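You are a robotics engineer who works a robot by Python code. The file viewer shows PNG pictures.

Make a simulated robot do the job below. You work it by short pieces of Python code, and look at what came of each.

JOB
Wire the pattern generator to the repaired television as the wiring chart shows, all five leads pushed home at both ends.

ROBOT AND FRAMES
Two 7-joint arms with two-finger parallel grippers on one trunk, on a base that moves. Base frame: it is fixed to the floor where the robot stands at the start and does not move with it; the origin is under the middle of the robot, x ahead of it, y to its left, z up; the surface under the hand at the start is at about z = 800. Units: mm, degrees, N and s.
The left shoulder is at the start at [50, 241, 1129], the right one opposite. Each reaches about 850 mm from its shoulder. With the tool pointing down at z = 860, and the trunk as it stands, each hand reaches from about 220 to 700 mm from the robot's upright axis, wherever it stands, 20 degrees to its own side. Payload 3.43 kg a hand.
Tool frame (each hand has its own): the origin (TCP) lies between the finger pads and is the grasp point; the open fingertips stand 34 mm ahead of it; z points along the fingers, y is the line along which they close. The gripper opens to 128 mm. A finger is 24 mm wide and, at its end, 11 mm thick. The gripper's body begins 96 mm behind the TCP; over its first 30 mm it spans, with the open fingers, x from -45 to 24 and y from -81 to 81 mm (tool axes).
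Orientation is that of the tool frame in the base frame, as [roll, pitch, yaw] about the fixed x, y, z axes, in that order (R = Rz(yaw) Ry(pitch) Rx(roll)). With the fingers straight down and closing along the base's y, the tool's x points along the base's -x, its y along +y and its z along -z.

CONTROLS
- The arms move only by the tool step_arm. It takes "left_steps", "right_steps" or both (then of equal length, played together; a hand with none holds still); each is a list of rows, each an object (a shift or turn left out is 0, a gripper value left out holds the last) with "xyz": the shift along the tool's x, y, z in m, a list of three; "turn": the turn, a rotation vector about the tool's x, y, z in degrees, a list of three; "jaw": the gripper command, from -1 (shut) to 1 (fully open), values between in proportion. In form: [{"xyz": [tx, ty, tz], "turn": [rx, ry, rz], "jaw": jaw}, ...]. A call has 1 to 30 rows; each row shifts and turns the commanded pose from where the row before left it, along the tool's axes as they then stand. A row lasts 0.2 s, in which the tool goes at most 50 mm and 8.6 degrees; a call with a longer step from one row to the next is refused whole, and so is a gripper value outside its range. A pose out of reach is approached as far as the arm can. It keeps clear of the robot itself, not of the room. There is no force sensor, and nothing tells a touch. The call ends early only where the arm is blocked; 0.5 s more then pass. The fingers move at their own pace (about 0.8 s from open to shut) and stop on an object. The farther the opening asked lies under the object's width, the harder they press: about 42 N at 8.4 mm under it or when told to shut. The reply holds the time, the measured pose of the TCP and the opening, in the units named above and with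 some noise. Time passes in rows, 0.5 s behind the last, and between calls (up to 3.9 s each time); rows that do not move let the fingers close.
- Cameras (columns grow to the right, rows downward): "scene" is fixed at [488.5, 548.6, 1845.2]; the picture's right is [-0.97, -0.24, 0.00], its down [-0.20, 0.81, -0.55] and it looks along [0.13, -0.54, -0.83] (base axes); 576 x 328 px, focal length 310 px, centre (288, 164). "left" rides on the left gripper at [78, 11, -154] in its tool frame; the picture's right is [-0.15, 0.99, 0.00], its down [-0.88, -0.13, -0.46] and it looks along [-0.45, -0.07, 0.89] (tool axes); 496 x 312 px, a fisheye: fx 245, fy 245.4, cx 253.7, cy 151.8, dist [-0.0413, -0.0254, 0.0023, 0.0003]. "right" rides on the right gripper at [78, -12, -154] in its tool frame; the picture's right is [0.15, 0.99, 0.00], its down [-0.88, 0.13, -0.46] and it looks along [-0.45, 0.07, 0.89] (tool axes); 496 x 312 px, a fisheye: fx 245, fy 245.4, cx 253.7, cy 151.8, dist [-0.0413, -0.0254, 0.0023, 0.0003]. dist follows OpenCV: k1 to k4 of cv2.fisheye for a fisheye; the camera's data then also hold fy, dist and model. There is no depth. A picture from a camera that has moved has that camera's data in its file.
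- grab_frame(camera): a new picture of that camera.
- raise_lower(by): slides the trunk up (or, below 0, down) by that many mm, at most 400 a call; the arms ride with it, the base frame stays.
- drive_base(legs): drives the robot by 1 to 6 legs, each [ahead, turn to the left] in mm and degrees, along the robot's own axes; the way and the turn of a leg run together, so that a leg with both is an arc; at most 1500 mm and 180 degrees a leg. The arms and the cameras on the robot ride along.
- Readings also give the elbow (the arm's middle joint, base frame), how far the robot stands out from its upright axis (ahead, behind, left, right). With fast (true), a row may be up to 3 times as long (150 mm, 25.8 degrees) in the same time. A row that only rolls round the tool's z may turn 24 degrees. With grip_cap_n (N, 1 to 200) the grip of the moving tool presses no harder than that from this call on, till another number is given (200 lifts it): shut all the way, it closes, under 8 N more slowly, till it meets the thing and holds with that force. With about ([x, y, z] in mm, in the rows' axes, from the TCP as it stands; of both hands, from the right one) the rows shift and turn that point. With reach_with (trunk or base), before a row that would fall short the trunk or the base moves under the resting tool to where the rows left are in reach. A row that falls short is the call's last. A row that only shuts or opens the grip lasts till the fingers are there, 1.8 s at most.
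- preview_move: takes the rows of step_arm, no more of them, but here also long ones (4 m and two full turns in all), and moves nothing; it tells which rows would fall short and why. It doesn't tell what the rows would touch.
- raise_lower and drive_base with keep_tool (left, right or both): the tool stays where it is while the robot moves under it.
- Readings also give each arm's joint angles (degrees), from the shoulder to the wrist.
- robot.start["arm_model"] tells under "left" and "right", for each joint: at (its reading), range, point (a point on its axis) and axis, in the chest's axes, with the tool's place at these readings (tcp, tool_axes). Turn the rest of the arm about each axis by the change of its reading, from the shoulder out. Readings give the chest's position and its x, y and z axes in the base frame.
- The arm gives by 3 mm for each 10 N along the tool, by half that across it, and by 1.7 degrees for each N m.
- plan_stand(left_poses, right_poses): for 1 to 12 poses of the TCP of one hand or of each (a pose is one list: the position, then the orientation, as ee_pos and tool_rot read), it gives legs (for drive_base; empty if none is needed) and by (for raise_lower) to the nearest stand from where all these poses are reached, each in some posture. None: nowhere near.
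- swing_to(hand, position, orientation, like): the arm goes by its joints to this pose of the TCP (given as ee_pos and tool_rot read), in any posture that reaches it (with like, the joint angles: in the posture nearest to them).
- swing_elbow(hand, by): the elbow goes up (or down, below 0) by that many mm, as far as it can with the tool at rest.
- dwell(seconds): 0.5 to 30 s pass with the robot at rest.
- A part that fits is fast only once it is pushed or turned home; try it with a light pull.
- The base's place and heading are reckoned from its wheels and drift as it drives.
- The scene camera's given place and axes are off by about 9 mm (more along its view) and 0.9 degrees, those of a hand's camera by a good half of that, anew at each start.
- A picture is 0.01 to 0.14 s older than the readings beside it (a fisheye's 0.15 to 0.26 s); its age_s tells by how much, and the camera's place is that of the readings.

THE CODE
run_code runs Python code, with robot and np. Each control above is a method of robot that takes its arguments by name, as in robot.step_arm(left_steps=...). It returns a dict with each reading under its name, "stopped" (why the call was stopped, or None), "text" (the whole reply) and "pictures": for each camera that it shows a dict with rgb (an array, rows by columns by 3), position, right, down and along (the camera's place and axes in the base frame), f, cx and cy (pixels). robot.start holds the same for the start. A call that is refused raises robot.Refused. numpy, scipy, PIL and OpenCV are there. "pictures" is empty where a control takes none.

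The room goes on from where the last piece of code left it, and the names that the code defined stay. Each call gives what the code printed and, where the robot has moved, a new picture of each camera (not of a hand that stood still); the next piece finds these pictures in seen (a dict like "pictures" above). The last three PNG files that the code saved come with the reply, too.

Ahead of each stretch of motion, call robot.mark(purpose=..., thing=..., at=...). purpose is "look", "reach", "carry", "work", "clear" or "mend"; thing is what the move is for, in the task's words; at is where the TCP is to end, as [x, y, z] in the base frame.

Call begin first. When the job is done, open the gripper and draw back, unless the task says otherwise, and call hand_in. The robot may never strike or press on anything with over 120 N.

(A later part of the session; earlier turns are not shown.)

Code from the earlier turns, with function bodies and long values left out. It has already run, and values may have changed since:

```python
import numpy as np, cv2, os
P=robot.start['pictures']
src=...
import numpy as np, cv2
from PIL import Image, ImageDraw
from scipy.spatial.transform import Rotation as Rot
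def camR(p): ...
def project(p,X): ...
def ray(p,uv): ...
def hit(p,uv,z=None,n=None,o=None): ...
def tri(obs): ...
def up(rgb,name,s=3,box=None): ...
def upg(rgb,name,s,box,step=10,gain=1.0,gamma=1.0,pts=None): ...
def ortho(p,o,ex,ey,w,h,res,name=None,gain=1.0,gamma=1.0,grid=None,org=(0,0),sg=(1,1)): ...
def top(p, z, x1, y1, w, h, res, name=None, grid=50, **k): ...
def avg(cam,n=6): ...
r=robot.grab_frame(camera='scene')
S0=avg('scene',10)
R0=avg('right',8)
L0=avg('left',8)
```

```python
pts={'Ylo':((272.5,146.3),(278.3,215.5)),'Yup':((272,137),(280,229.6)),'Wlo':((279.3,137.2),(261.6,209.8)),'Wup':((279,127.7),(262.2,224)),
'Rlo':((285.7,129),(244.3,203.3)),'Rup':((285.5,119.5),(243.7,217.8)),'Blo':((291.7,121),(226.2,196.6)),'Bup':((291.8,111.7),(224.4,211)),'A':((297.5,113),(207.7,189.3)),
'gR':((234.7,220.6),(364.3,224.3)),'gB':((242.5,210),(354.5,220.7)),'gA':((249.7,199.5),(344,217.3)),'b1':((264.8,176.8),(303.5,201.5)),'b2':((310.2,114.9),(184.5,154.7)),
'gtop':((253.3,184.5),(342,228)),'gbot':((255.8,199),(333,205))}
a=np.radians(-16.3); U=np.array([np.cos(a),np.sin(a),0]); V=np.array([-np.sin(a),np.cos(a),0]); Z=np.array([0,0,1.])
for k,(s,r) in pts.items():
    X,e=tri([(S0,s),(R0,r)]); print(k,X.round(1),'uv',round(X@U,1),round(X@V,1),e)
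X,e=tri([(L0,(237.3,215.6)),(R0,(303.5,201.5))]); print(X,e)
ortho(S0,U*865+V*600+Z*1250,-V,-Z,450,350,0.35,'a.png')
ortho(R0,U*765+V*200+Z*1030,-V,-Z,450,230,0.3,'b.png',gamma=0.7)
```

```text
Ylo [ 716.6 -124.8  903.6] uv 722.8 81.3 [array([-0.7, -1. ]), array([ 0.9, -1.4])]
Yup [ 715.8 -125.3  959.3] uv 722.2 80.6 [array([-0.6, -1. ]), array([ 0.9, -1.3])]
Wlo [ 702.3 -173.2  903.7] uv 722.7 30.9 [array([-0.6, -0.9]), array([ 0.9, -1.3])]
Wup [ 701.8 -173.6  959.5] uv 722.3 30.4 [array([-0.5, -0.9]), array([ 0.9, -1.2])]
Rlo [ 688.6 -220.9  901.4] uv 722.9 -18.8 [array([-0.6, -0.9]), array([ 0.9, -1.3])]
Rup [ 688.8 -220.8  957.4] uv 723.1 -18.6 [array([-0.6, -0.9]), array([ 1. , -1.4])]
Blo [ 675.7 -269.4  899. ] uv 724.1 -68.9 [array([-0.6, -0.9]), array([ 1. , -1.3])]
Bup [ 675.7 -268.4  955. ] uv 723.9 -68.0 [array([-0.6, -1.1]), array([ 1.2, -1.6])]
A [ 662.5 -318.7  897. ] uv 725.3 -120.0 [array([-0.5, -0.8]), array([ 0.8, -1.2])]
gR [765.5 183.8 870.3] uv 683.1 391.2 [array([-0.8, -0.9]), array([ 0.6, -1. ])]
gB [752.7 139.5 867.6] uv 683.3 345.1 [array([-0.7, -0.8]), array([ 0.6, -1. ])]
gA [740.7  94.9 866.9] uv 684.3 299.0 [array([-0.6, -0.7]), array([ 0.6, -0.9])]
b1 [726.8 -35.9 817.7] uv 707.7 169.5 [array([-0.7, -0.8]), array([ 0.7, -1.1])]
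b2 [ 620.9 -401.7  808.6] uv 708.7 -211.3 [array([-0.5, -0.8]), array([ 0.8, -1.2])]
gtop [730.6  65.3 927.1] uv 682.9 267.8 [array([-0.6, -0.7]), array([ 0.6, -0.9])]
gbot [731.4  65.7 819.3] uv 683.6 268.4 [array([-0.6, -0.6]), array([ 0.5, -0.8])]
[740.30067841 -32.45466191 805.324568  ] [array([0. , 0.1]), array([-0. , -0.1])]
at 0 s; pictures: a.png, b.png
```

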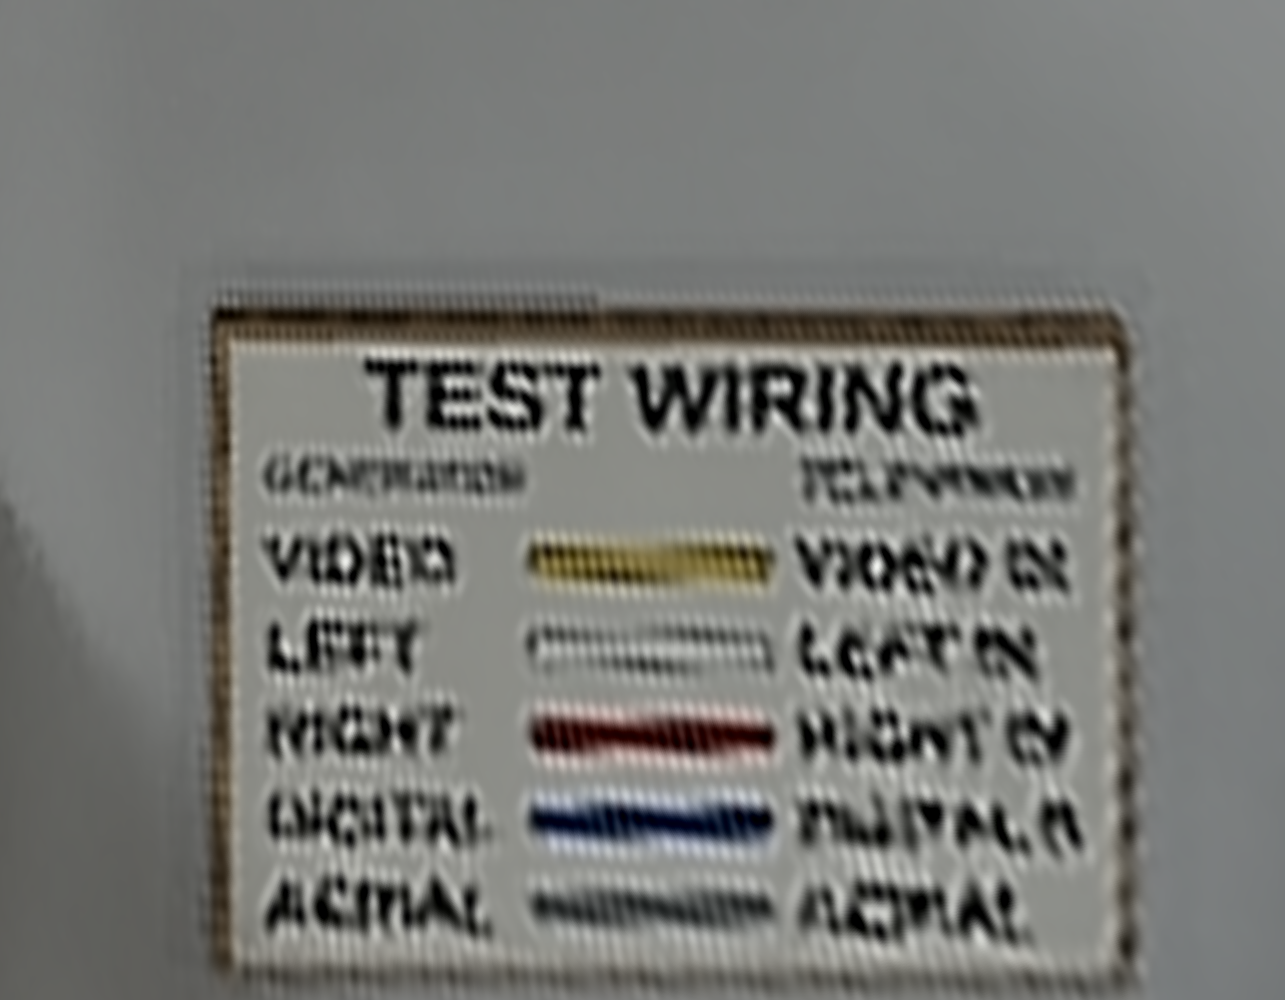

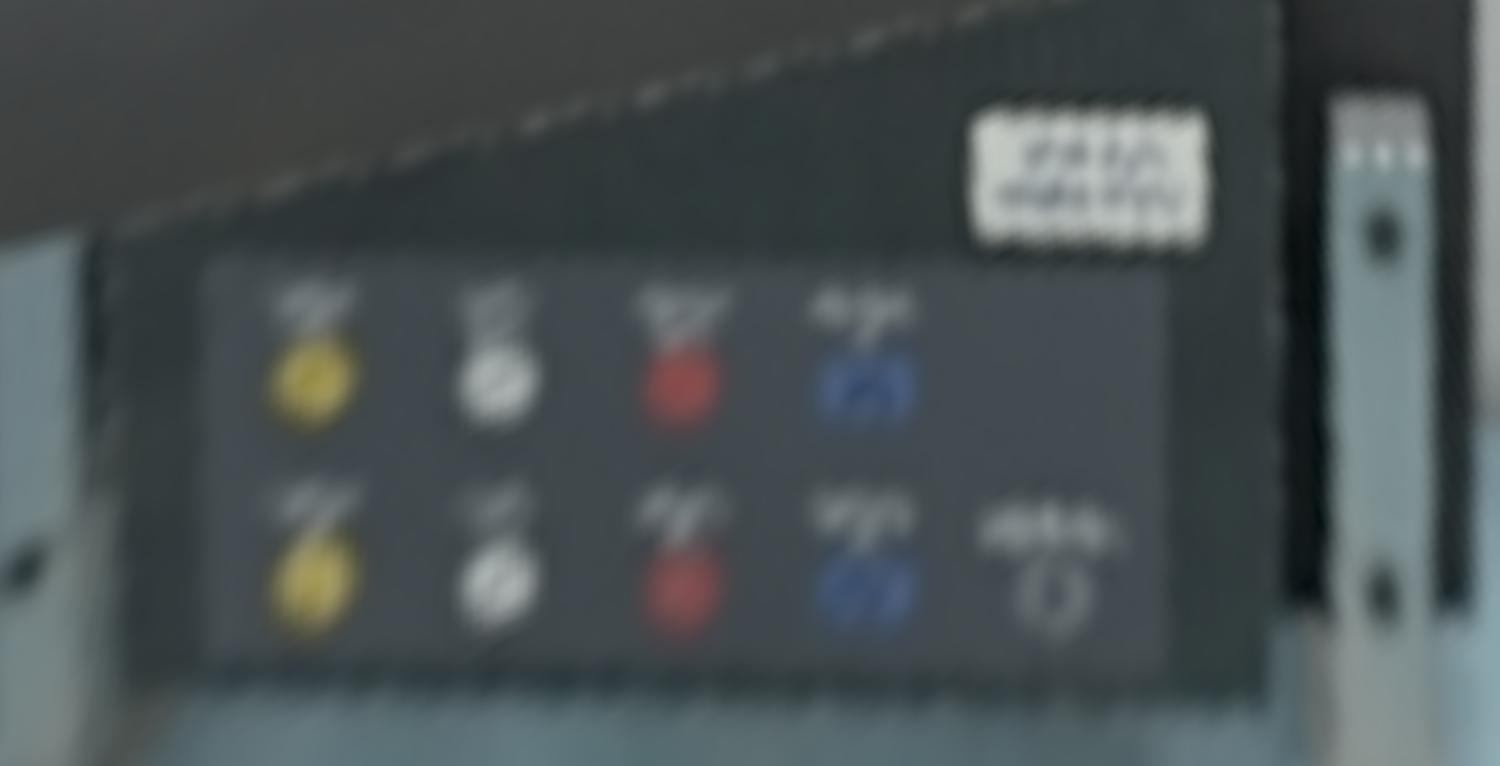

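```python
def topb(p,z,u1,v1,w,h,res,name=None,grid=50,**k):
    return ortho(p,U*u1+V*v1+Z*z,-V,-U,w,h,res,name,grid=grid,org=(v1,u1),sg=(-1,-1),**k)
topb(R0,807,800,600,1200,500,0.75,'a.png'); topb(L0,807,800,600,1200,500,0.75,'b.png'); topb(S0,807,900,600,1200,600,0.75,'c.png')
AM=robot.start['arm_model']
def fk(h,q,pts=False):
    m=AM[h]; R=np.eye(3); t=np.zeros(3); P=[];A=[]
    for i in range(7):
        a=np.array(m['axis'][i]); a=a/np.linalg.norm(a); p=np.array(m['point'][i])
        P.append(R@p+t); A.append(R@a)
        Ri=Rot.from_rotvec(a*np.radians(q[i]-m['at'][i])).as_matrix()
        t=t+R@(p-Ri@p); R=R@Ri
    X=R@np.array(m['tcp'])+t; Rt=R@np.array(m['tool_axes']).T
    return (X,Rt,np.array(P),np.array(A)) if pts else (X,Rt)
for h in('left','right'):
    X,R,P_,A_=fk(h,np.zeros(7),True); print(h,X.round(1),R.round(2),P_.round(1),A_.round(2),sep='\n')
```

```text
left
[  50.1  241.2 -846. ]
[[-1.  0.  0.]
 [ 0.  1.  0.]
 [-0.  0. -1.]]
[[  50.   176.8    0. ]
 [  50.   241.2    0. ]
 [  50.   241.2  -93. ]
 [  70.   241.2 -310. ]
 [  50.   241.2 -406. ]
 [  50.1  241.2 -610. ]
 [  50.   241.2 -665. ]]
[[ 0. -1.  0.]
 [ 1.  0. -0.]
 [ 0. -0.  1.]
 [-0. -1. -0.]
 [-0. -0.  1.]
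 [-0. -1. -0.]
 [-0. -0.  1.]]
right
[  50. -241. -846.]
[[-1. -0. -0.]
 [-0.  1.  0.]
 [ 0.  0. -1.]]
[[  50.  -176.7    0. ]
 [  50.  -241.1    0. ]
 [  50.  -241.1  -93.1]
 [  69.9 -241.1 -310. ]
 [  49.9 -241.  -406. ]
 [  50.  -240.9 -610. ]
 [  50.  -241.  -665. ]]
[[ 0. -1.  0.]
 [-1.  0.  0.]
 [-0.  0. -1.]
 [ 0. -1. -0.]
 [-0.  0. -1.]
 [ 0. -1. -0.]
 [-0.  0. -1.]]
at 0 s; pictures: a.png, b.png, c.png
```

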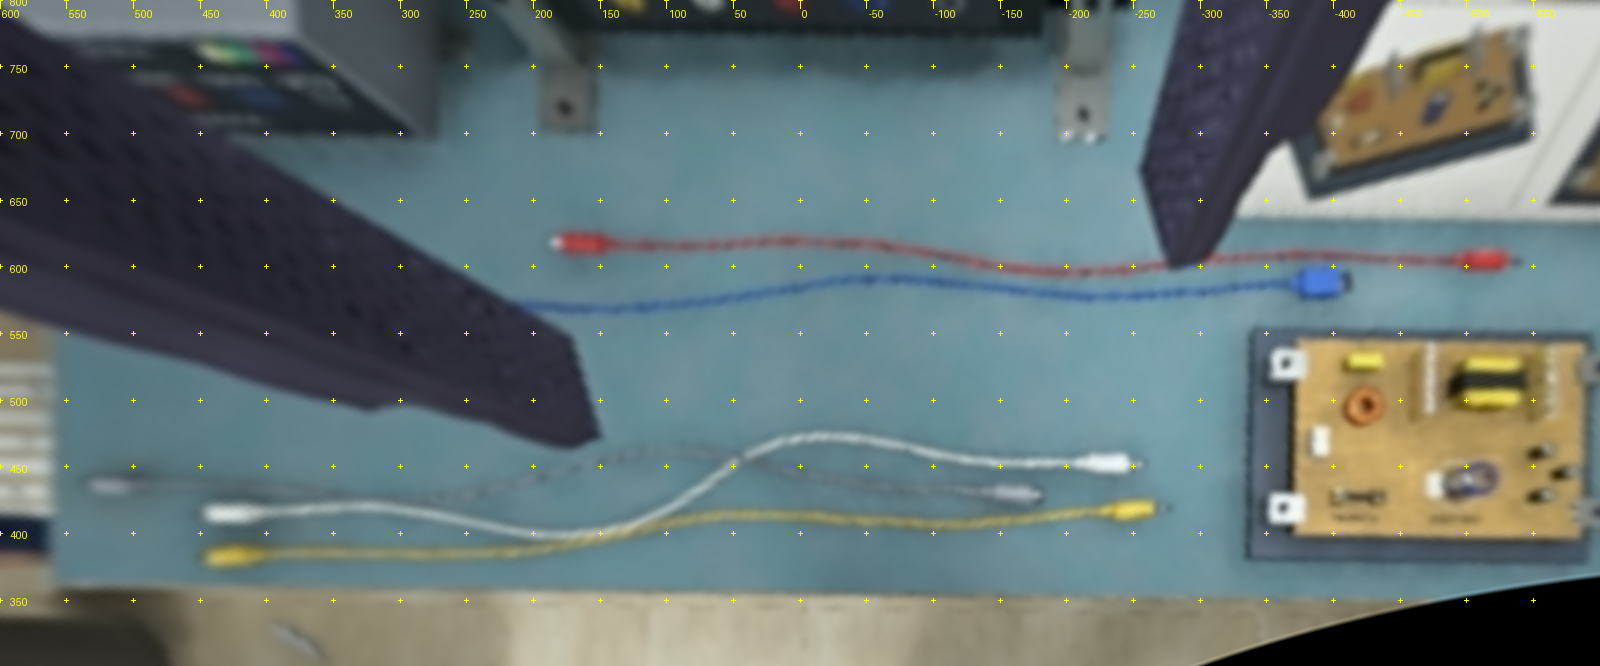

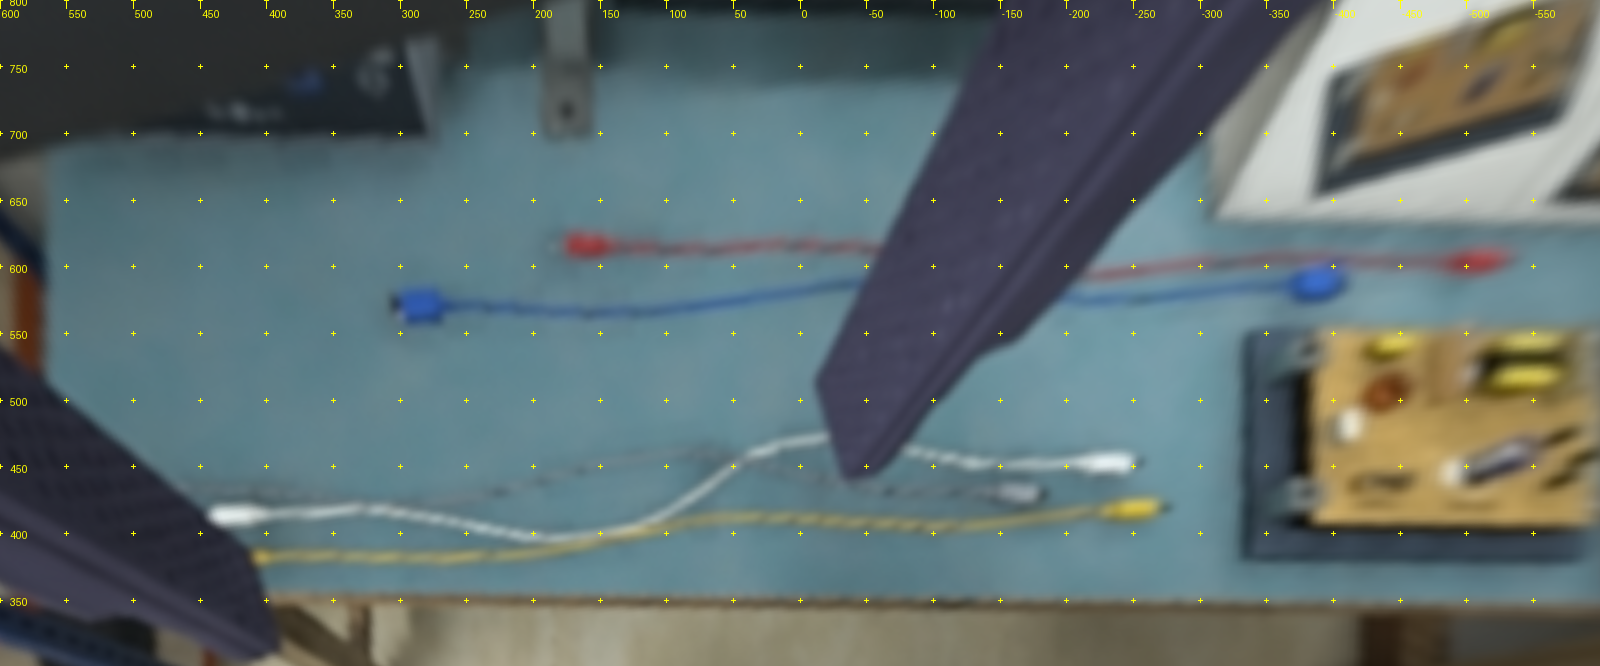

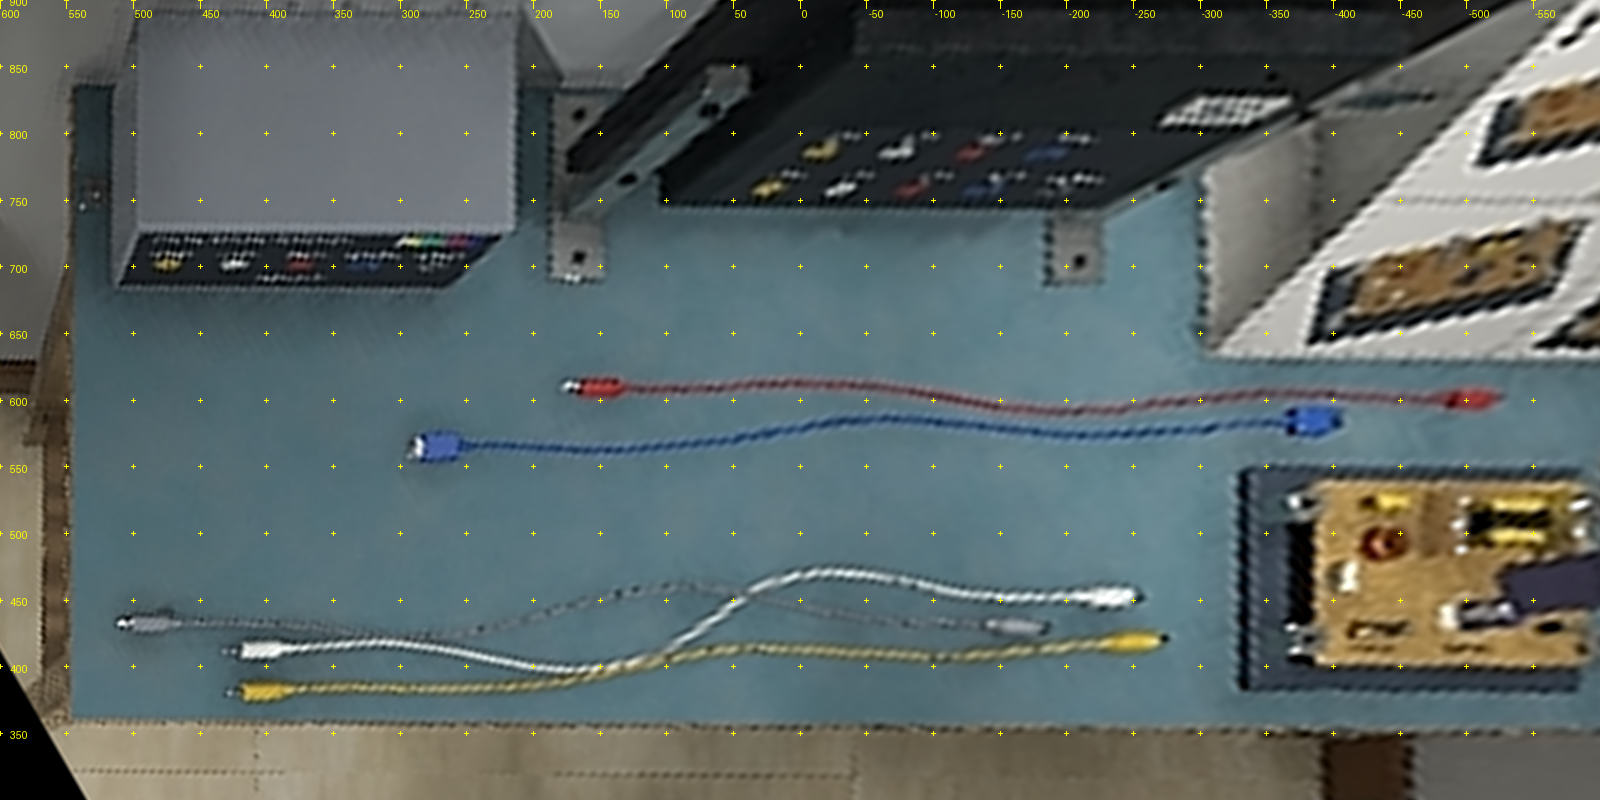

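```python
def Rx(a): return Rot.from_euler('x',a).as_matrix()
def Ry(a): return Rot.from_euler('y',a).as_matrix()
def Rz(a): return Rot.from_euler('z',a).as_matrix()
LIM=np.array(AM['left']['range'])
def ik_all(h,X,R,n=72):
    # X,R in chest frame
    sg=1 if h=='left' else -1
    S=np.array([50,241.1*sg,0]); W=X-236*R[:,2]; d=W-S; D=np.linalg.norm(d)
    l1=np.hypot(20,310); l2=np.hypot(20,300); c=(D*D-l1*l1-l2*l2)/(2*l1*l2)
    if abs(c)>1: return []
    q4=np.arccos(c)+np.arctan2(20,310)+np.arctan2(20,300)
    w0=np.array([20,0,-310])+Ry(-q4)@np.array([-20,0,-300])
    dn=d/D; R0_=Rot.align_vectors([dn],[w0/np.linalg.norm(w0)])[0].as_matrix()
    out=[]
    T0=np.diag([-1,1,-1.])
    for ps in np.linspace(0,2*np.pi,n,endpoint=False):
        Ru=Rot.from_rotvec(dn*ps).as_matrix()@R0_
        e=Rot.from_matrix(Ru).as_euler('YXZ')
        Rw=(Ru@Ry(-q4)).T@R@T0.T
        w=Rot.from_matrix(Rw).as_euler('ZYZ')
        E=S+Ru@np.array([20,0,-310])
        for e_ in (e,np.array([e[0]+np.pi,np.pi-e[1],e[2]+np.pi])):
            for w_ in (w,np.array([w[0]+np.pi,-w[1],w[2]+np.pi])):
                q=np.degrees([-e_[0],sg*e_[1],sg*e_[2],q4,sg*w_[0],-w_[1],sg*w_[2]]); q=(q+180)%360-180
                m=np.minimum(q-LIM[:,0],LIM[:,1]-q).min()
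                if m>0: out.append((m,q,E))
    return out
import warnings; warnings.filterwarnings('ignore')
def ori(d,t,s=1):
    t=np.radians(t); d=np.asarray(d,float); z=d*np.sin(t)-Z*np.cos(t); x=s*(d*np.cos(t)+Z*np.sin(t)); return np.array([x,np.cross(z,x),z]).T
def B(u,v,z): return U*u+V*v+Z*z
def tochest(X,R,st):
    x,y,hd,zc=st; Rb=Rz(np.radians(hd)); return Rb.T@(X-np.array([x,y,zc])),Rb.T@R
q=np.array(robot.start['left_joint angles']); X,R=fk('left',q); sol=ik_all('left',X,R,720); print(min((np.abs(s[1]-q).max() for s in sol),default=None))
q=np.array(robot.start['right_joint angles']); X,R=fk('right',q); sol=ik_all('right',X,R,720); print(min((np.abs(s[1]-q).max() for s in sol),default=None))
def gp(P,d,t,s): 
    R=ori(d,t,s); return P-27*R[:,2],R
tasks={'left':[('gRed',B(616,162,807),V),('gBlue',B(571,284,807),V),('gGrey',B(436,515,807),V),('gYel',B(383,425,807),V),('iY',B(675,497,855),U),('iA',B(675,310,855),U)],
'right':[('gRed',B(600,-270,807),-V),('gWhite',B(453,-230,807),-V),('gGrey',B(430,-163,807),-V),('gYel',B(418,-250,807),-V),('iY',B(712,85,890),U),('iA',B(712,-115,890),U)]}
for st in [(0,0,0,1129),(80,0,0,1129)]:
  for s in(1,-1):
    for t in (30,45):
      print('stand',st,'s',s,'t',t)
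      for h in tasks:
        for nm,P_,d in tasks[h]:
            X,R=tochest(*gp(P_,d,t,s),st); sol=ik_all(h,X,R,36)
            o=''
            for sgn in(1,-1):
                ss=[k for k in sol if k[1][5]*sgn>0]
                if ss: b=max(ss,key=lambda k:k[0]); o+=' | m%3d %s'%(b[0],b[1].round().astype(int))
                else: o+=' | none'
            print('  ',h,nm,o)
```

```text
02   34 -123  111   91  -92    0]
   right gYel  | m  1 [  73   58  -90  122 -110  113  171] | m 19 [ 102   53 -124  122   81  -96   -5]
   right iY  | m 34 [  89   11  -90   57 -118   76   66] | m 34 [  89   11  -90   57   62  -76 -114]
   right iA  | m 43 [  90   46  -92   85 -115   72   61] | m 43 [  90   46  -92   85   65  -72 -119]
stand (0, 0, 0, 1129) s 1 t 45
   left gRed  | none | none
   left gBlue  | none | none
   left gGrey  | m 24 [  95   30 -123   83 -118   89  134] | m 24 [  95   30 -123   83   62  -89  -46]
   left gYel  | m 18 [ 100   23 -129   99 -109   94  153] | m 18 [ 100   23 -129   99   71  -94  -27]
   left iY  | m 45 [  66   29  -50   48 -118   50   -8] | m 25 [ 58   3  17  48  11 -66 146]
   left iA  | m 41 [  84   26  -97   71 -123   43   45] | m 39 [  90   24 -108   71   62  -38 -130]
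   right gRed  | m 17 [  94   30 -126   71 -100   97  147] | m 17 [  94   30 -126   71   80  -97  -33]
   right gWhite  | none | m 12 [ 104   29 -135  105   90  -96   -3]
   right gGrey  | none | m 14 [  99   21 -127  101   95 -101    3]
   right gYel  | m  0 [ 11 -23   4 114 103 113  68] | m 11 [  98   38 -127  114   84 -103    2]
   right iY  | m 36 [  96   14 -110   74 -126   67   90] | m 39 [ 84  16 -91  74  41 -76 -99]
   right iA  | m 29 [  95   50 -107   99 -134   63   82] | m 44 [  84   51  -91   99   42  -69 -105]
stand (0, 0, 0, 1129) s -1 t 30
   left gRed  | none | none
   left gBlue  | m  9 [  81  -13  -93   24 -121   93  -68] | m  9 [ 81 -13 -93  24  59 -93 112]
   left gGrey  | m 31 [  95   38 -116   82 -109   83  -57] | m 31 [  95   38 -116   82   71  -83  123]
   left gYel  | m 23 [ 102   34 -124  102 -105   85  -37] | m 23 [ 102   34 -124  102   75  -85  143]
   left iY  | none | none
   left iA  | m 15 [  91   14 -105   51  -92   52 -156] | m 38 [ 87  15 -94  51  80 -56  23]
   right gRed  | m 25 [  98   41 -121   78  -98   90  -37] | m 25 [  98   41 -121   78   82  -90  143]
   right gWhite  | m 18 [  99   48 -120  113  -98   96   -9] | m  2 [  88   51 -105  113   76 -104  169]
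   right gGrey  | m 22 [ 102   34 -123  111  -89   92    0] | none
   right gYel  | m 19 [ 102   53 -124  122  -99   96   -5] | m  1 [  73   58  -90  122   70 -113  171]
   right iY  | m 34 [  89   11  -90   57 -118   76 -114] | m 34 [ 89  11 -90  57  62 -76  66]
   right iA  | m 43 [  90   46  -92   85 -115   72 -119] | m 43 [ 90  46 -92  85  65 -72  61]
stand (0, 0, 0, 1129) s -1 t 45
   left gRed  | none | none
   left gBlue  | none | none
   left gGrey  | m 24 [  95   30 -123   83 -118   89  -46] | m 24 [  95   30 -123   83   62  -89  134]
   left gYel  | m 18 [ 100   23 -129   99 -109   94  -27] | m 18 [ 100   23 -129   99   71  -94  153]
   left iY  | m 13 [ 94  -9 124  48 110  46 105] | m 45 [ 61  23 -30  48  47 -57 -14]
   left iA  | m 39 [  90   24 -108   71 -118   38 -130] | m 48 [ 78  26 -86  71  52 -47  41]
   right gRed  | m 17 [  94   30 -126   71 -100   97  -33] | m 17 [  94   30 -126   71   80  -97  147]
   right gWhite  | m 12 [ 104   29 -135  105  -90   96   -3] | none
   right gGrey  | m 14 [  99   21 -127  101  -85  101    3] | none
   right gYel  | m 11 [  98   38 -127  114  -96  103    2] | m  0 [  11  -23    4  114  -77 -113   68]
   right iY  | m 36 [  96   14 -110   74 -126   67  -90] | m 39 [ 84  16 -91  74  41 -76  81]
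   right iA  | m 29 [  95   50 -107   99 -134   63  -98] | m 44 [ 84  51 -91  99  42 -69  75]
stand (80, 0, 0, 1129) s 1 t 30
   left gRed  | none | none
   left gBlue  | m 23 [  93    1 -114   65  -97   92  139] | m 23 [  93    1 -114   65   83  -92  -41]
   left gGrey  | m 26 [ 100   47 -121  104 -112   86  134] | m 26 [ 100   47 -121  104   68  -86  -46]
   left gYel  | m 19 [  96   44 -115  120 -112   96  152] | m 19 [ 105   39 -127  120   73  -88  -25]
   left iY  | m 56 [  81   40  -83   64 -101   59    8] | m 22 [ 55   0  18  64   0 -91 150]
   left iA  | m 51 [  88   28  -96   81 -110   60   43] | m 37 [  95   27 -107   81   76  -54 -135]
   right gRed  | m 18 [ 104   52 -127  100  -99   90  154] | m 20 [ 104   52 -127  100   81  -90  -26]
   right gWhite  | none | m 13 [ 102   54 -125  130   80  -96    2]
   right gGrey  | m  6 [ 103   37 -125  128  -91   91 -166] | m 15 [ 103   37 -125  128   89  -91   14]
   right gYel  | m  2 [ -52  145   21  138  -93   68 -170] | m  6 [-57 136  28 138  84 -77   9]
   right iY  | m 38 [  97   21 -102   84 -113   77   84] | m 38 [  97   21 -102   84   67  -77  -96]
   right iA  | m 37 [  91   57  -93  107 -118   76   70] | m 37 [  91   57  -93  107   62  -76 -110]
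stand (80, 0, 0, 1129) s 1 t 45
   left gRed  | none | none
   left gBlue  | m 12 [  89  -10 -120   56 -103  100  140] | m 12 [  89  -10 -120   56   77 -100  -40]
   left gGrey  | m 20 [  98   37 -127  104 -119   94  146] | m 20 [  98   37 -127  104   61  -94  -34]
   left gYel  | m  8 [  94   31 -121  117 -115  105  163] | m 16 [ 101   26 -131  117   71  -97  -14]
   left iY  | m 51 [  74   50  -81   79 -113   41   19] | m 22 [ 43  -1  19  79  11 -81 147]
   left iA  | m 31 [  93   34 -110   95 -133   45   69] | m 48 [  85   36  -98   95   45  -50 -118]
   right gRed  | m 11 [ 100   40 -131   94 -100   98  160] | m 16 [ 100   40 -131   94   80  -98  -20]
   right gWhite  | m  2 [ 106   33 -137  122  -90   94 -169] | m 11 [  98   39 -128  122   85 -103   10]
   right gGrey  | m  9 [  99   23 -128  118  -84   98 -162] | m 16 [  99   23 -128  118   96  -98   18]
   right gYel  | m  7 [  98   41 -131  130  -96  103 -164] | m 12 [  98   41 -131  130   84 -103   16]
   right iY  | m 34 [ 100   20 -112   96 -129   76  103] | m 35 [ 100   20 -112   96   51  -76  -77]
   right iA  | m 24 [  99   59 -111  118 -139   70   90] | m 25 [  99   59 -111  118   41  -70  -90]
stand (80, 0, 0, 1129) s -1 t 30
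   left gRed  | none | none
   left gBlue  | m 23 [  93    1 -114   65  -97   92  -41] | m 23 [  93    1 -114   65   83  -92  139]
   left gGrey  | m 26 [ 100   47 -121  104 -112   86  -46] | m 26 [ 100   47 -121  104   68  -86  134]
   left gYel  | m 19 [ 105   39 -127  120 -107   88  -25] | m 19 [  96   44 -115  120   68  -96  152]
   left iY  | m  9 [107 -13 136  64  84  48 111] | m 56 [ 81  40 -83  64  79 -59   8]
   left iA  | m 37 [  95   27 -107   81 -104   54 -135] | m 51 [ 88  28 -96  81  70 -60  43]
   right gRed  | m 20 [ 104   52 -127  100  -99   90  -26] | m 18 [ 104   52 -127  100   81  -90  154]
   right gWhite  | m 13 [ 102   54 -125  130 -100   96    2] | none
   right gGrey  | m 15 [ 103   37 -125  128  -91   91   14] | m  6 [ 103   37 -125  128   89  -91 -166]
   right gYel  | m  6 [-57 136  28 138 -96  77   9] | m  2 [ -52  145   21  138   87  -68 -170]
   right iY  | m 38 [  97   21 -102   84 -113   77  -96] | m 38 [  97   21 -102   84   67  -77   84]
   right iA  | m 37 [  91   57  -93  107 -118   76 -110] | m 37 [ 91  57 -93 107  62 -76  70]
stand (80, 0, 0, 1129) s -1 t 45
   left gRed  | none | none
   left gBlue  | m 12 [  89  -10 -120   56 -103  100  -40] | m 12 [  89  -10 -120   56   77 -100  140]
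   left gGrey  | m 20 [  98   37 -127  104 -119   94  -34] | m 20 [  98   37 -127  104   61  -94  146]
   left gYel  | m 16 [ 101   26 -131  117 -109   97  -14] | m  8 [  94   31 -121  117   65 -105  163]
   left iY  | m 20 [ 101   46 -125   79  -98   22 -152] | m 65 [ 65  48 -67  79  63 -47  15]
   left iA  | m 31 [  93   34 -110   95 -133   45 -111] | m 49 [ 59  32 -63  95  36 -65  42]
   right gRed  | m 16 [ 100   40 -131   94 -100   98  -20] | m 11 [ 100   40 -131   94   80  -98  160]
   right gWhite  | m 11 [  98   39 -128  122  -95  103   10] | m  2 [ 106   33 -137  122   90  -94 -169]
   right gGrey  | m 16 [  99   23 -128  118  -84   98   18] | m  9 [  99   23 -128  118   96  -98 -162]
   right gYel  | m 12 [  98   41 -131  130  -96  103   16] | m  7 [  98   41 -131  130   84 -103 -164]
   right iY  | m 34 [ 100   20 -112   96 -129   76  -77] | m 35 [ 100   20 -112   96   51  -76  103]
   right iA  | m 24 [  99   59 -111  118 -139   70  -90] | m 25 [  99   59 -111  118   41  -70   90]
at 0 s; pictures: none, as the robot has not moved
```

```python
def margin(h,X,R,n=48):
    sg=1 if h=='left' else -1
    S=np.array([50,241.1*sg,0]); W=X-236*R[:,2]; d=W-S; D=np.linalg.norm(d)
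    l1=np.hypot(20,310); l2=np.hypot(20,300); c=(D*D-l1*l1-l2*l2)/(2*l1*l2)
    if abs(c)>1: return -50-(D-611)/10
    q4=np.arccos(c)+np.arctan2(20,310)+np.arctan2(20,300)
    c4,s4=np.cos(q4),np.sin(q4); R4=np.array([[c4,0,-s4],[0,1,0],[s4,0,c4]])
    w0=np.array([20,0,-310])+R4@np.array([-20,0,-300]); w0/=np.linalg.norm(w0); dn=d/D
    ax=np.cross(w0,dn); R0_=Rot.from_rotvec(ax/np.linalg.norm(ax)*np.arccos(w0@dn))
    Ru=Rot.from_rotvec(np.linspace(0,2*np.pi,n,endpoint=False)[:,None]*dn)*R0_
    e=Ru.as_euler('YXZ'); M=Ru.as_matrix()
    fz=-(M@R4)[:,:,2]; q6=np.degrees(np.arccos(np.clip(fz@R[:,2],-1,1)))
    q=np.degrees(np.stack([-e[:,0],sg*e[:,1],sg*e[:,2]],1))
    m=np.minimum(q-LIM[:3,0],LIM[:3,1]-q).min(1); m=np.minimum(m,115-q6); m=np.minimum(m,144-np.degrees(q4)); m=np.minimum(m,(611-D)/2)
    return m.max()
def stand(ub,vb,hd,zc): p=B(ub,vb,0); return (p[0],p[1],hd-16.3,zc)
gen=[(B(616,162,807),V),(B(571,284,807),V),(B(436,515,807),V),(B(383,425,807),V),(B(675,497,855),U),(B(675,310,855),U)]
tvg=[(B(600,-190,807),-V),(B(585,-235,807),-V),(B(470,-120,807),-V),(B(440,-70,807),-V),(B(430,-163,807),-V)]
tvi=[(B(712,85,890),U),(B(712,-115,890),U)]
import itertools,time
t0=time.time()
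for t in(30,40):
  res=[]
  for ub,vb,hd,zc in itertools.product((40,80,120,160),(-100,-50,0,50,100),(-15,0,16,30),(1050,1129,1210)):
    st=stand(ub,vb,hd,zc)
    mg=[margin('left',*tochest(*gp(P_,d,t,1),st)) for P_,d in gen]
    mr=[margin('right',*tochest(*gp(P_,d,t,1),st)) for P_,d in tvg+tvi]
    ml=[margin('left',*tochest(*gp(P_,d,t,1),st)) for P_,d in tvg+tvi]
    res.append((min(mg),min(mr),min(ml),ub,vb,hd,zc,np.round(mg),np.round(mr),np.round(ml)))
  print('t',t,time.time()-t0)
  for r in sorted(res,key=lambda r:-min(r[0],r[1]))[:6]: print(' R',r[3:9])
  for r in sorted(res,key=lambda r:-min(r[0],r[2]))[:6]: print(' L',r[3:8],r[9])
```

```text
t 30 3.3084378242492676
 R (120, -100, 16, 1129, array([23., 27., 30., 22., 22., 55.]), array([23., 21., 25., 20., 26., 22., 36.]))
 R (160, -100, 16, 1210, array([27., 28., 37., 22., 31., 52.]), array([24., 25., 25., 19., 25., 23., 33.]))
 R (160, -50, 16, 1210, array([20., 27., 35., 18., 46., 48.]), array([26., 22., 26., 23., 22., 32., 27.]))
 R (120, -100, 16, 1050, array([22., 25., 23., 18., 23., 51.]), array([20., 21., 26., 20., 26., 22., 37.]))
 R (120, -50, 16, 1129, array([17., 28., 28., 18., 37., 54.]), array([21., 22., 24., 26., 20., 32., 33.]))
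 R (80, 50, 0, 1210, array([16., 26., 28., 17., 60., 47.]), array([27., 27., 25., 25., 22., 24., 50.]))
 L (80, -100, 0, 1210, array([29., 28., 39., 25., 25., 55.])) [32. 26. 39. 30. 35. 50. 28.]
 L (40, -100, -15, 1210, array([27., 30., 30., 20., 26., 53.])) [48. 46. 33. 25. 29. 49. 46.]
 L (120, -100, 0, 1210, array([28., 27., 38., 19., 40., 46.])) [37. 31. 31. 22. 28. 44. 31.]
 L (80, -100, -15, 1210, array([25., 29., 31., 18., 40., 43.])) [56. 50. 26. 17. 22. 39. 42.]
 L (80, -100, 0, 1129, array([23., 25., 31., 17., 32., 51.])) [35. 29. 32. 23. 28. 46. 29.]
 L (40, -50, -15, 1210, array([28., 28., 25., 17., 42., 47.])) [39. 34. 38. 28. 35. 48. 39.]
t 40 6.319862365722656
 R (160, -50, 16, 1210, array([13., 21., 26., 18., 57., 41.]), array([20., 18., 21., 17., 20., 30., 22.]))
 R (120, 50, 0, 1210, array([13., 20., 21., 13., 44., 31.]), array([21., 22., 19., 17., 19., 29., 38.]))
 R (80, -100, 16, 1050, array([13., 23., 22., 15., 22., 57.]), array([16., 16., 18., 13., 20., 22., 37.]))
 R (80, 100, -15, 1210, array([19., 20., 17., 12., 36., 27.]), array([13., 24., 17., 13., 19., 14., 44.]))
 R (120, -100, 16, 1210, array([15., 25., 33., 23., 27., 55.]), array([20., 20., 18., 12., 20., 22., 35.]))
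 R (120, -100, 16, 1129, array([17., 22., 27., 18., 35., 49.]), array([17., 17., 19., 12., 23., 23., 31.]))
 L (80, -100, 0, 1210, array([24., 24., 34., 25., 36., 48.])) [37. 32. 40. 31. 35. 47. 30.]
 L (40, -100, -15, 1210, array([22., 26., 30., 21., 35., 46.])) [49. 49. 34. 27. 29. 41. 45.]
 L (40, -50, -15, 1210, array([23., 23., 26., 19., 52., 41.])) [41. 39. 37. 29. 34. 43. 41.]
 L (80, -50, 0, 1210, array([23., 24., 29., 19., 51., 44.])) [29. 23. 43. 34. 40. 49. 21.]
 L (40, -100, 0, 1129, array([21., 23., 28., 19., 29., 53.])) [31. 30. 41. 32. 35. 51. 28.]
 L (120, -100, 0, 1210, array([23., 22., 35., 18., 49., 40.])) [42. 36. 32. 24. 28. 37. 33.]
at 0 s; pictures: none, as the robot has not moved
```

```python
def Rof(rpy): return Rot.from_euler('xyz',rpy,degrees=True).as_matrix()
Xl=np.array(robot.start['left_ee_pos']); Rl=Rof(robot.start['left_tool_rot'])
p=robot.start['pictures']['left']
print(Rl.T@(p['position']-Xl), (Rl.T@camR(p)).T.round(4))
print(Rl.T@(L0['position']-Xl), (Rl.T@camR(L0)).T.round(4))
ims=[]
for y in(-64,64):
    ims.append(np.array(ortho(L0,Xl+Rl@np.array([-40,y,50]),Rl[:,0],-Rl[:,2],80,150,0.15,None,gamma=0.6,grid=10,org=(-40,50),sg=(1,-1))))
Image.fromarray(np.hstack(ims)).save('a.png')
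allp=gen+tvg+tvi
for t in(40,45):
  res=[]
  for turn,fw,zc in itertools.product((-10,-16,-22,-28,-34,-40,-46),(0,30,60,90,120,150),(1129,1170,1210)):
    a=np.radians(turn); 
    # one arc
    x=fw*np.sin(a)/a; y=fw*(1-np.cos(a))/a+4.5
    st=(x,y,turn,zc)
    m=[margin('left',*tochest(*gp(P_,d,t,1),st)) for P_,d in allp]
    res.append((round(min(m)),turn,fw,zc,np.round(m).astype(int)))
  for r in sorted(res,key=lambda r:-r[0])[:8]: print(t,r)
```

```text
[  77.03075263   13.43061444 -154.35835496] [[-0.1456  0.9893 -0.0016]
 [-0.881  -0.1305 -0.4547]
 [-0.45   -0.0648  0.8907]]
[  77.03075263   13.43061444 -154.35835496] [[-0.1456  0.9893 -0.0016]
 [-0.881  -0.1305 -0.4547]
 [-0.45   -0.0648  0.8907]]
40 (19, -40, 0, 1210, array([24, 22, 22, 19, 53, 41, 31, 27, 42, 32, 39, 47, 42]))
40 (18, -34, 30, 1210, array([21, 23, 29, 18, 54, 38, 31, 26, 42, 32, 40, 46, 34]))
40 (15, -22, 90, 1210, array([21, 21, 24, 15, 52, 34, 28, 20, 43, 32, 42, 45, 18]))
40 (15, -28, 60, 1210, array([21, 22, 24, 15, 55, 36, 31, 25, 42, 32, 40, 46, 26]))
40 (15, -34, 0, 1170, array([21, 21, 21, 15, 57, 41, 25, 21, 44, 33, 41, 46, 33]))
40 (15, -34, 0, 1210, array([15, 24, 29, 20, 55, 45, 19, 15, 48, 37, 45, 49, 30]))
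40 (15, -40, 30, 1210, array([23, 21, 22, 15, 48, 34, 43, 39, 36, 27, 34, 40, 41]))
40 (14, -22, 60, 1170, array([19, 19, 22, 14, 56, 37, 24, 19, 44, 33, 42, 46, 17]))
45 (18, -40, 0, 1210, array([19, 22, 24, 18, 55, 38, 31, 28, 43, 33, 39, 44, 42]))
45 (16, -40, 30, 1210, array([18, 21, 22, 16, 51, 32, 44, 40, 37, 28, 34, 38, 40]))
45 (15, -34, 30, 1210, array([20, 19, 23, 15, 56, 36, 32, 28, 42, 33, 39, 44, 35]))
45 (15, -34, 60, 1210, array([19, 18, 23, 15, 51, 30, 44, 39, 37, 27, 35, 37, 36]))
45 (15, -46, 0, 1210, array([20, 20, 25, 15, 51, 35, 43, 40, 37, 29, 34, 39, 43]))
45 (14, -22, 90, 1210, array([17, 20, 20, 14, 50, 32, 30, 23, 43, 33, 41, 44, 18]))
45 (14, -28, 60, 1210, array([20, 19, 23, 14, 53, 34, 31, 27, 42, 32, 40, 43, 27]))
45 (14, -46, 30, 1210, array([20, 19, 23, 14, 49, 30, 55, 52, 32, 24, 29, 32, 38]))
at 0 s; pictures: a.png
```

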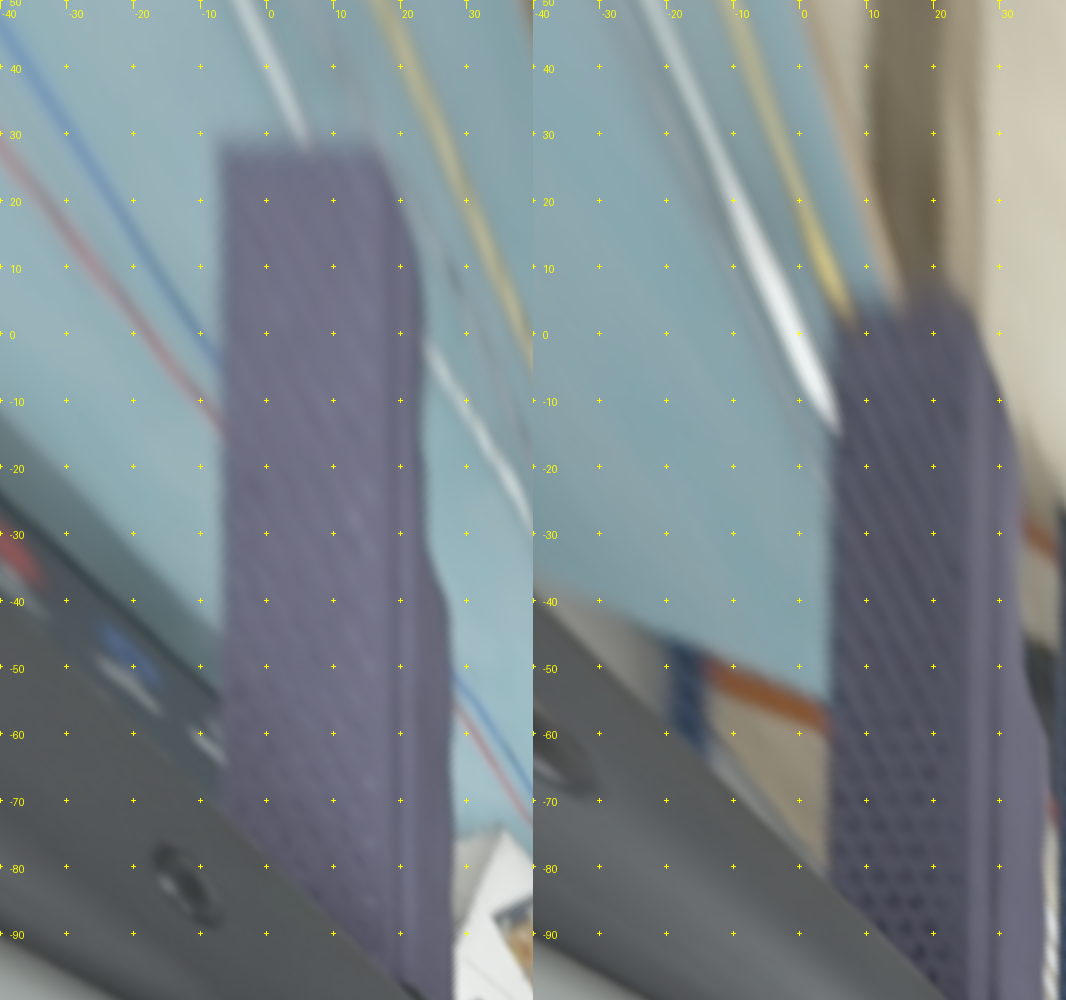

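```python
pl=[]
for y in(-64,64):
    for x in(-12,12):
        for z in(34,0,-30,-60): pl.append(project(L0,Xl+Rl@np.array([x,y,z])))
upg(L0['rgb'],'a.png',10,(70,115,200,250),gamma=0.6,pts=pl)
upg(L0['rgb'],'b.png',10,(320,90,450,220),gamma=0.6,pts=pl)
```

```text
at 0 s; pictures: a.png, b.png
```

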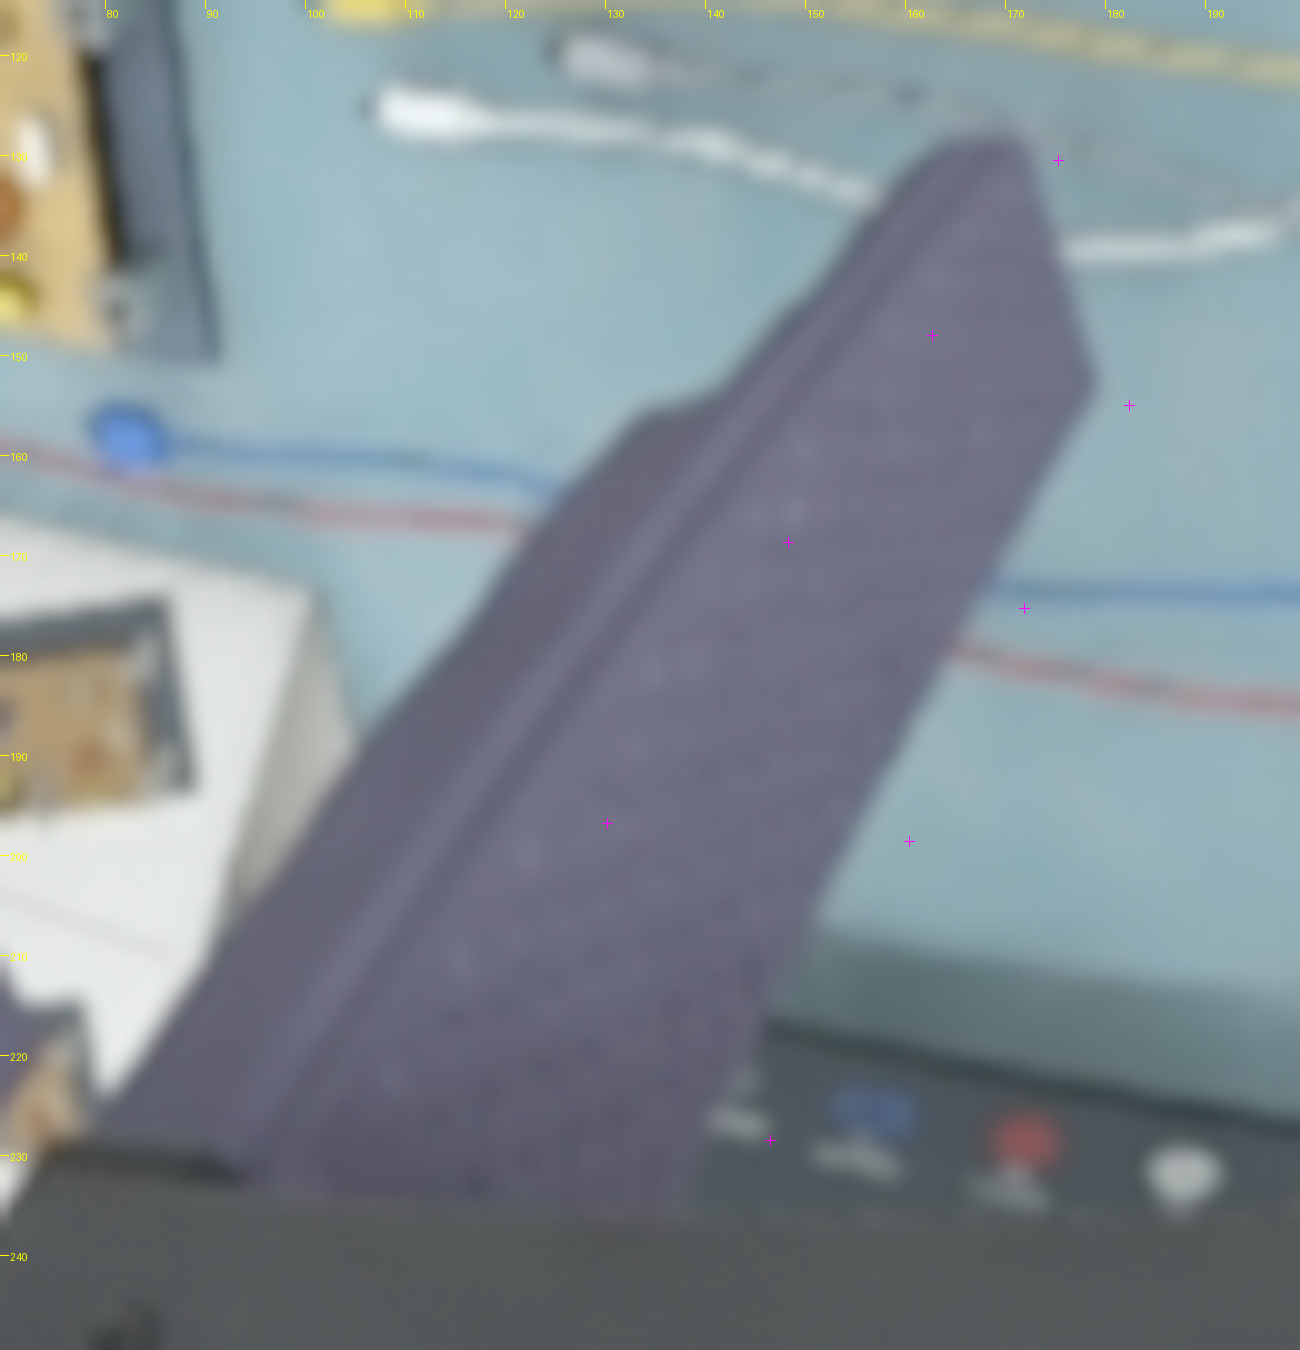

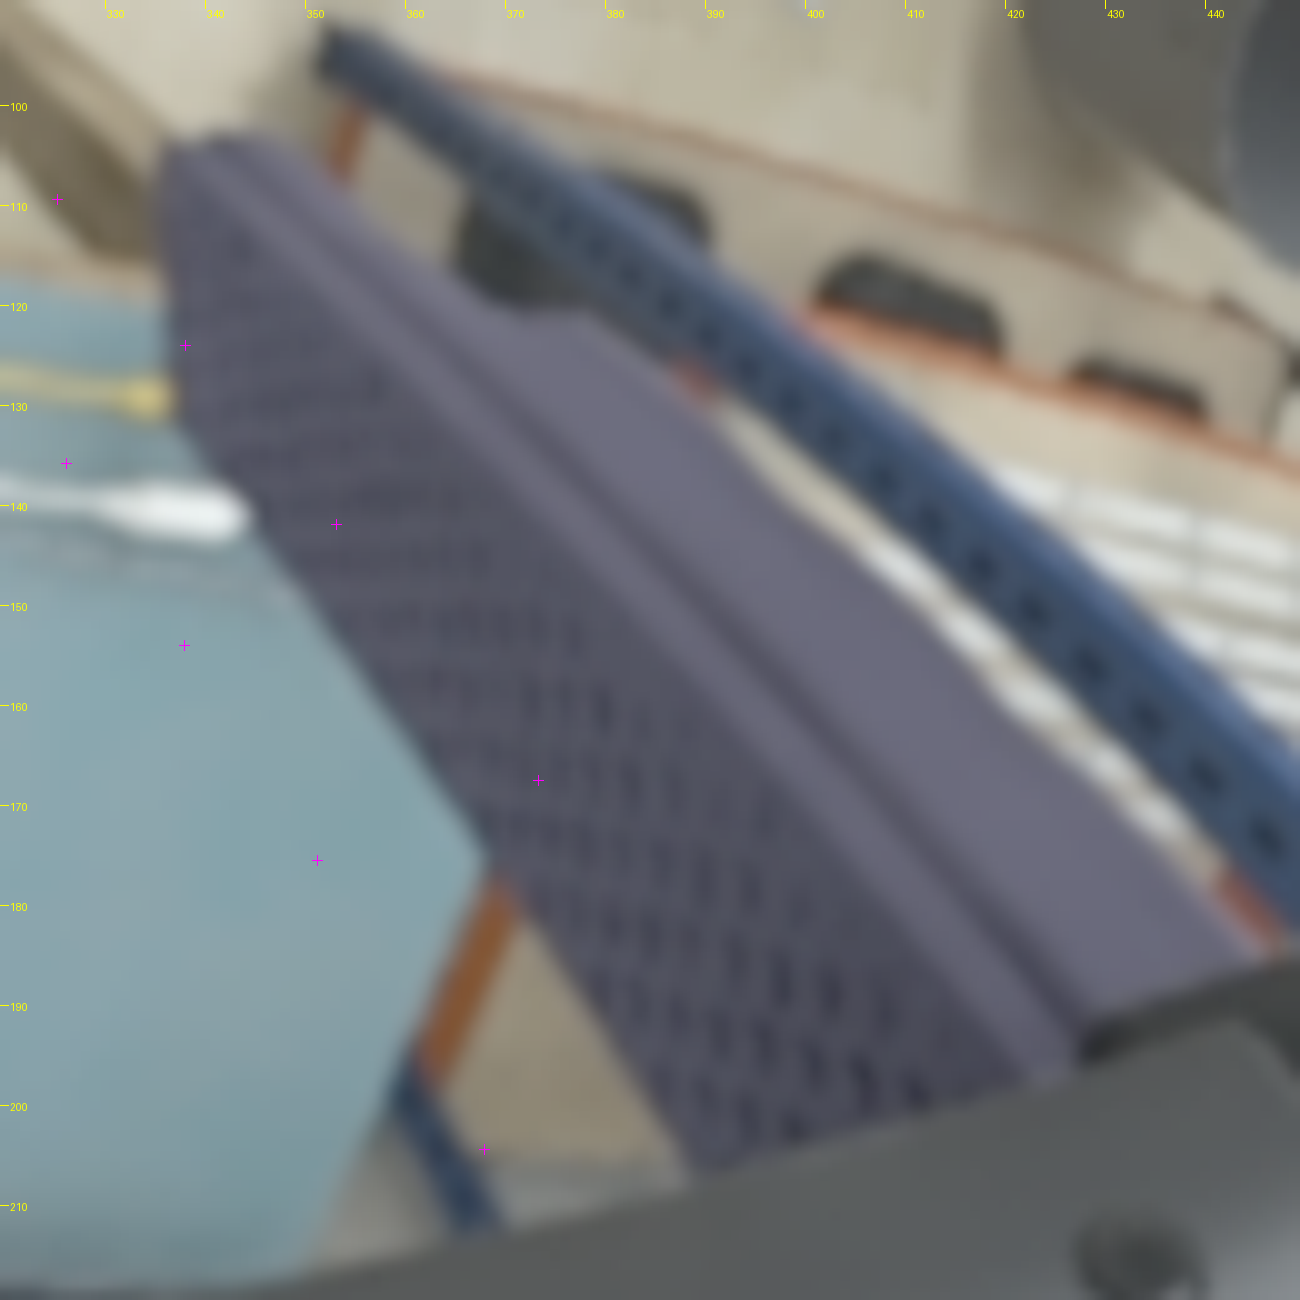

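```python
def uvz(X): X=np.asarray(X); return np.array([X@U,X@V,X[2]]).round(1)
print('post foot',uvz(hit(L0,(353,95),z=0)))
for zz in(800,1000,1200,1300): print(zz,uvz(hit(L0,(450,176),z=zz)),uvz(hit(L0,(490,222),z=zz)))
st=(0,0,-40,1210)
for P_,d in allp:
    X,R=tochest(*gp(P_,d,42,1),st); sol=[k for k in ik_all('left',X,R,72) if k[1][5]>0 and k[1][0]>0]
    b=max(sol,key=lambda k:k[0]); E=Rz(np.radians(-40))@b[2]+np.array([0,0,1210])
    print(uvz(P_),round(b[0]),b[1].round(),uvz(E),len(sol))
print(robot.step_arm.__doc__); print([m for m in dir(robot) if not m.startswith('_')])
```

```text
post foot [413.3 810.7   0. ]
800 [ 483.4 1011.7  800. ] [ 821.2 2014.3  800. ]
1000 [ 382.   726.3 1000. ] [ 607.3 1394.8 1000. ]
1200 [ 280.6  440.8 1200. ] [ 393.3  775.3 1200. ]
1300 [ 230.   298.1 1300. ] [ 286.3  465.5 1300. ]
[616. 162. 807.] 22 [  82.   23. -123.   55.  -98.   93.  150.] [ 448.6  179.5 1160.4] 36
[571. 284. 807.] 17 [  76.   50. -109.   83. -116.   98.  154.] [ 423.   322.  1153.1] 29
[436. 515. 807.] 23 [  6.  -0.  52. 109. 139.  89.  52.] [190.9 195.9 903.2] 32
[383. 425. 807.] 10 [   1.   85.  -45.  124. -136.   98.  162.] [ 279.8  476.5 1169.8] 7
[675. 497. 855.] 49 [ 43.  98. -82.  81. -86.  11.  12.] [ 256.1  489.3 1227.5] 58
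[675. 310. 855.] 18 [  95.   -3.  126.  104.  146.   57. -108.] [ 427.2   77.  1226.3] 25
[ 600. -190.  807.] 52 [ 67.  29. -89.  61. -69.  39. -53.] [ 433.5  215.8 1101.9] 36
[ 585. -235.  807.] 45 [ 67.  22. -88.  58. -74.  39. -47.] [ 430.3  181.9 1094.2] 34
[ 470. -120.  807.] 42 [  17.   29.  -28.  102. -121.   68.  -37.] [291.4 292.8 953.3] 33
[440. -70. 807.] 32 [   2.   19.   -8.  112. -127.   82.  -48.] [210.  279.9 917.3] 31
[ 430. -163.  807.] 38 [  26.   33.  -47.  106. -124.   59.  -21.] [323.1 292.6 974.4] 32
[712.  85. 890.] 25 [  93.   52. -117.   99. -139.   59.   93.] [ 423.6  333.3 1212.4] 22
[ 712. -115.  890.] 33 [  87.   18. -110.   71. -131.   66.   94.] [ 449.   153.5 1189.1] 25
None
['Refused', 'start']
at 0 s; pictures: none, as the robot has not moved
```

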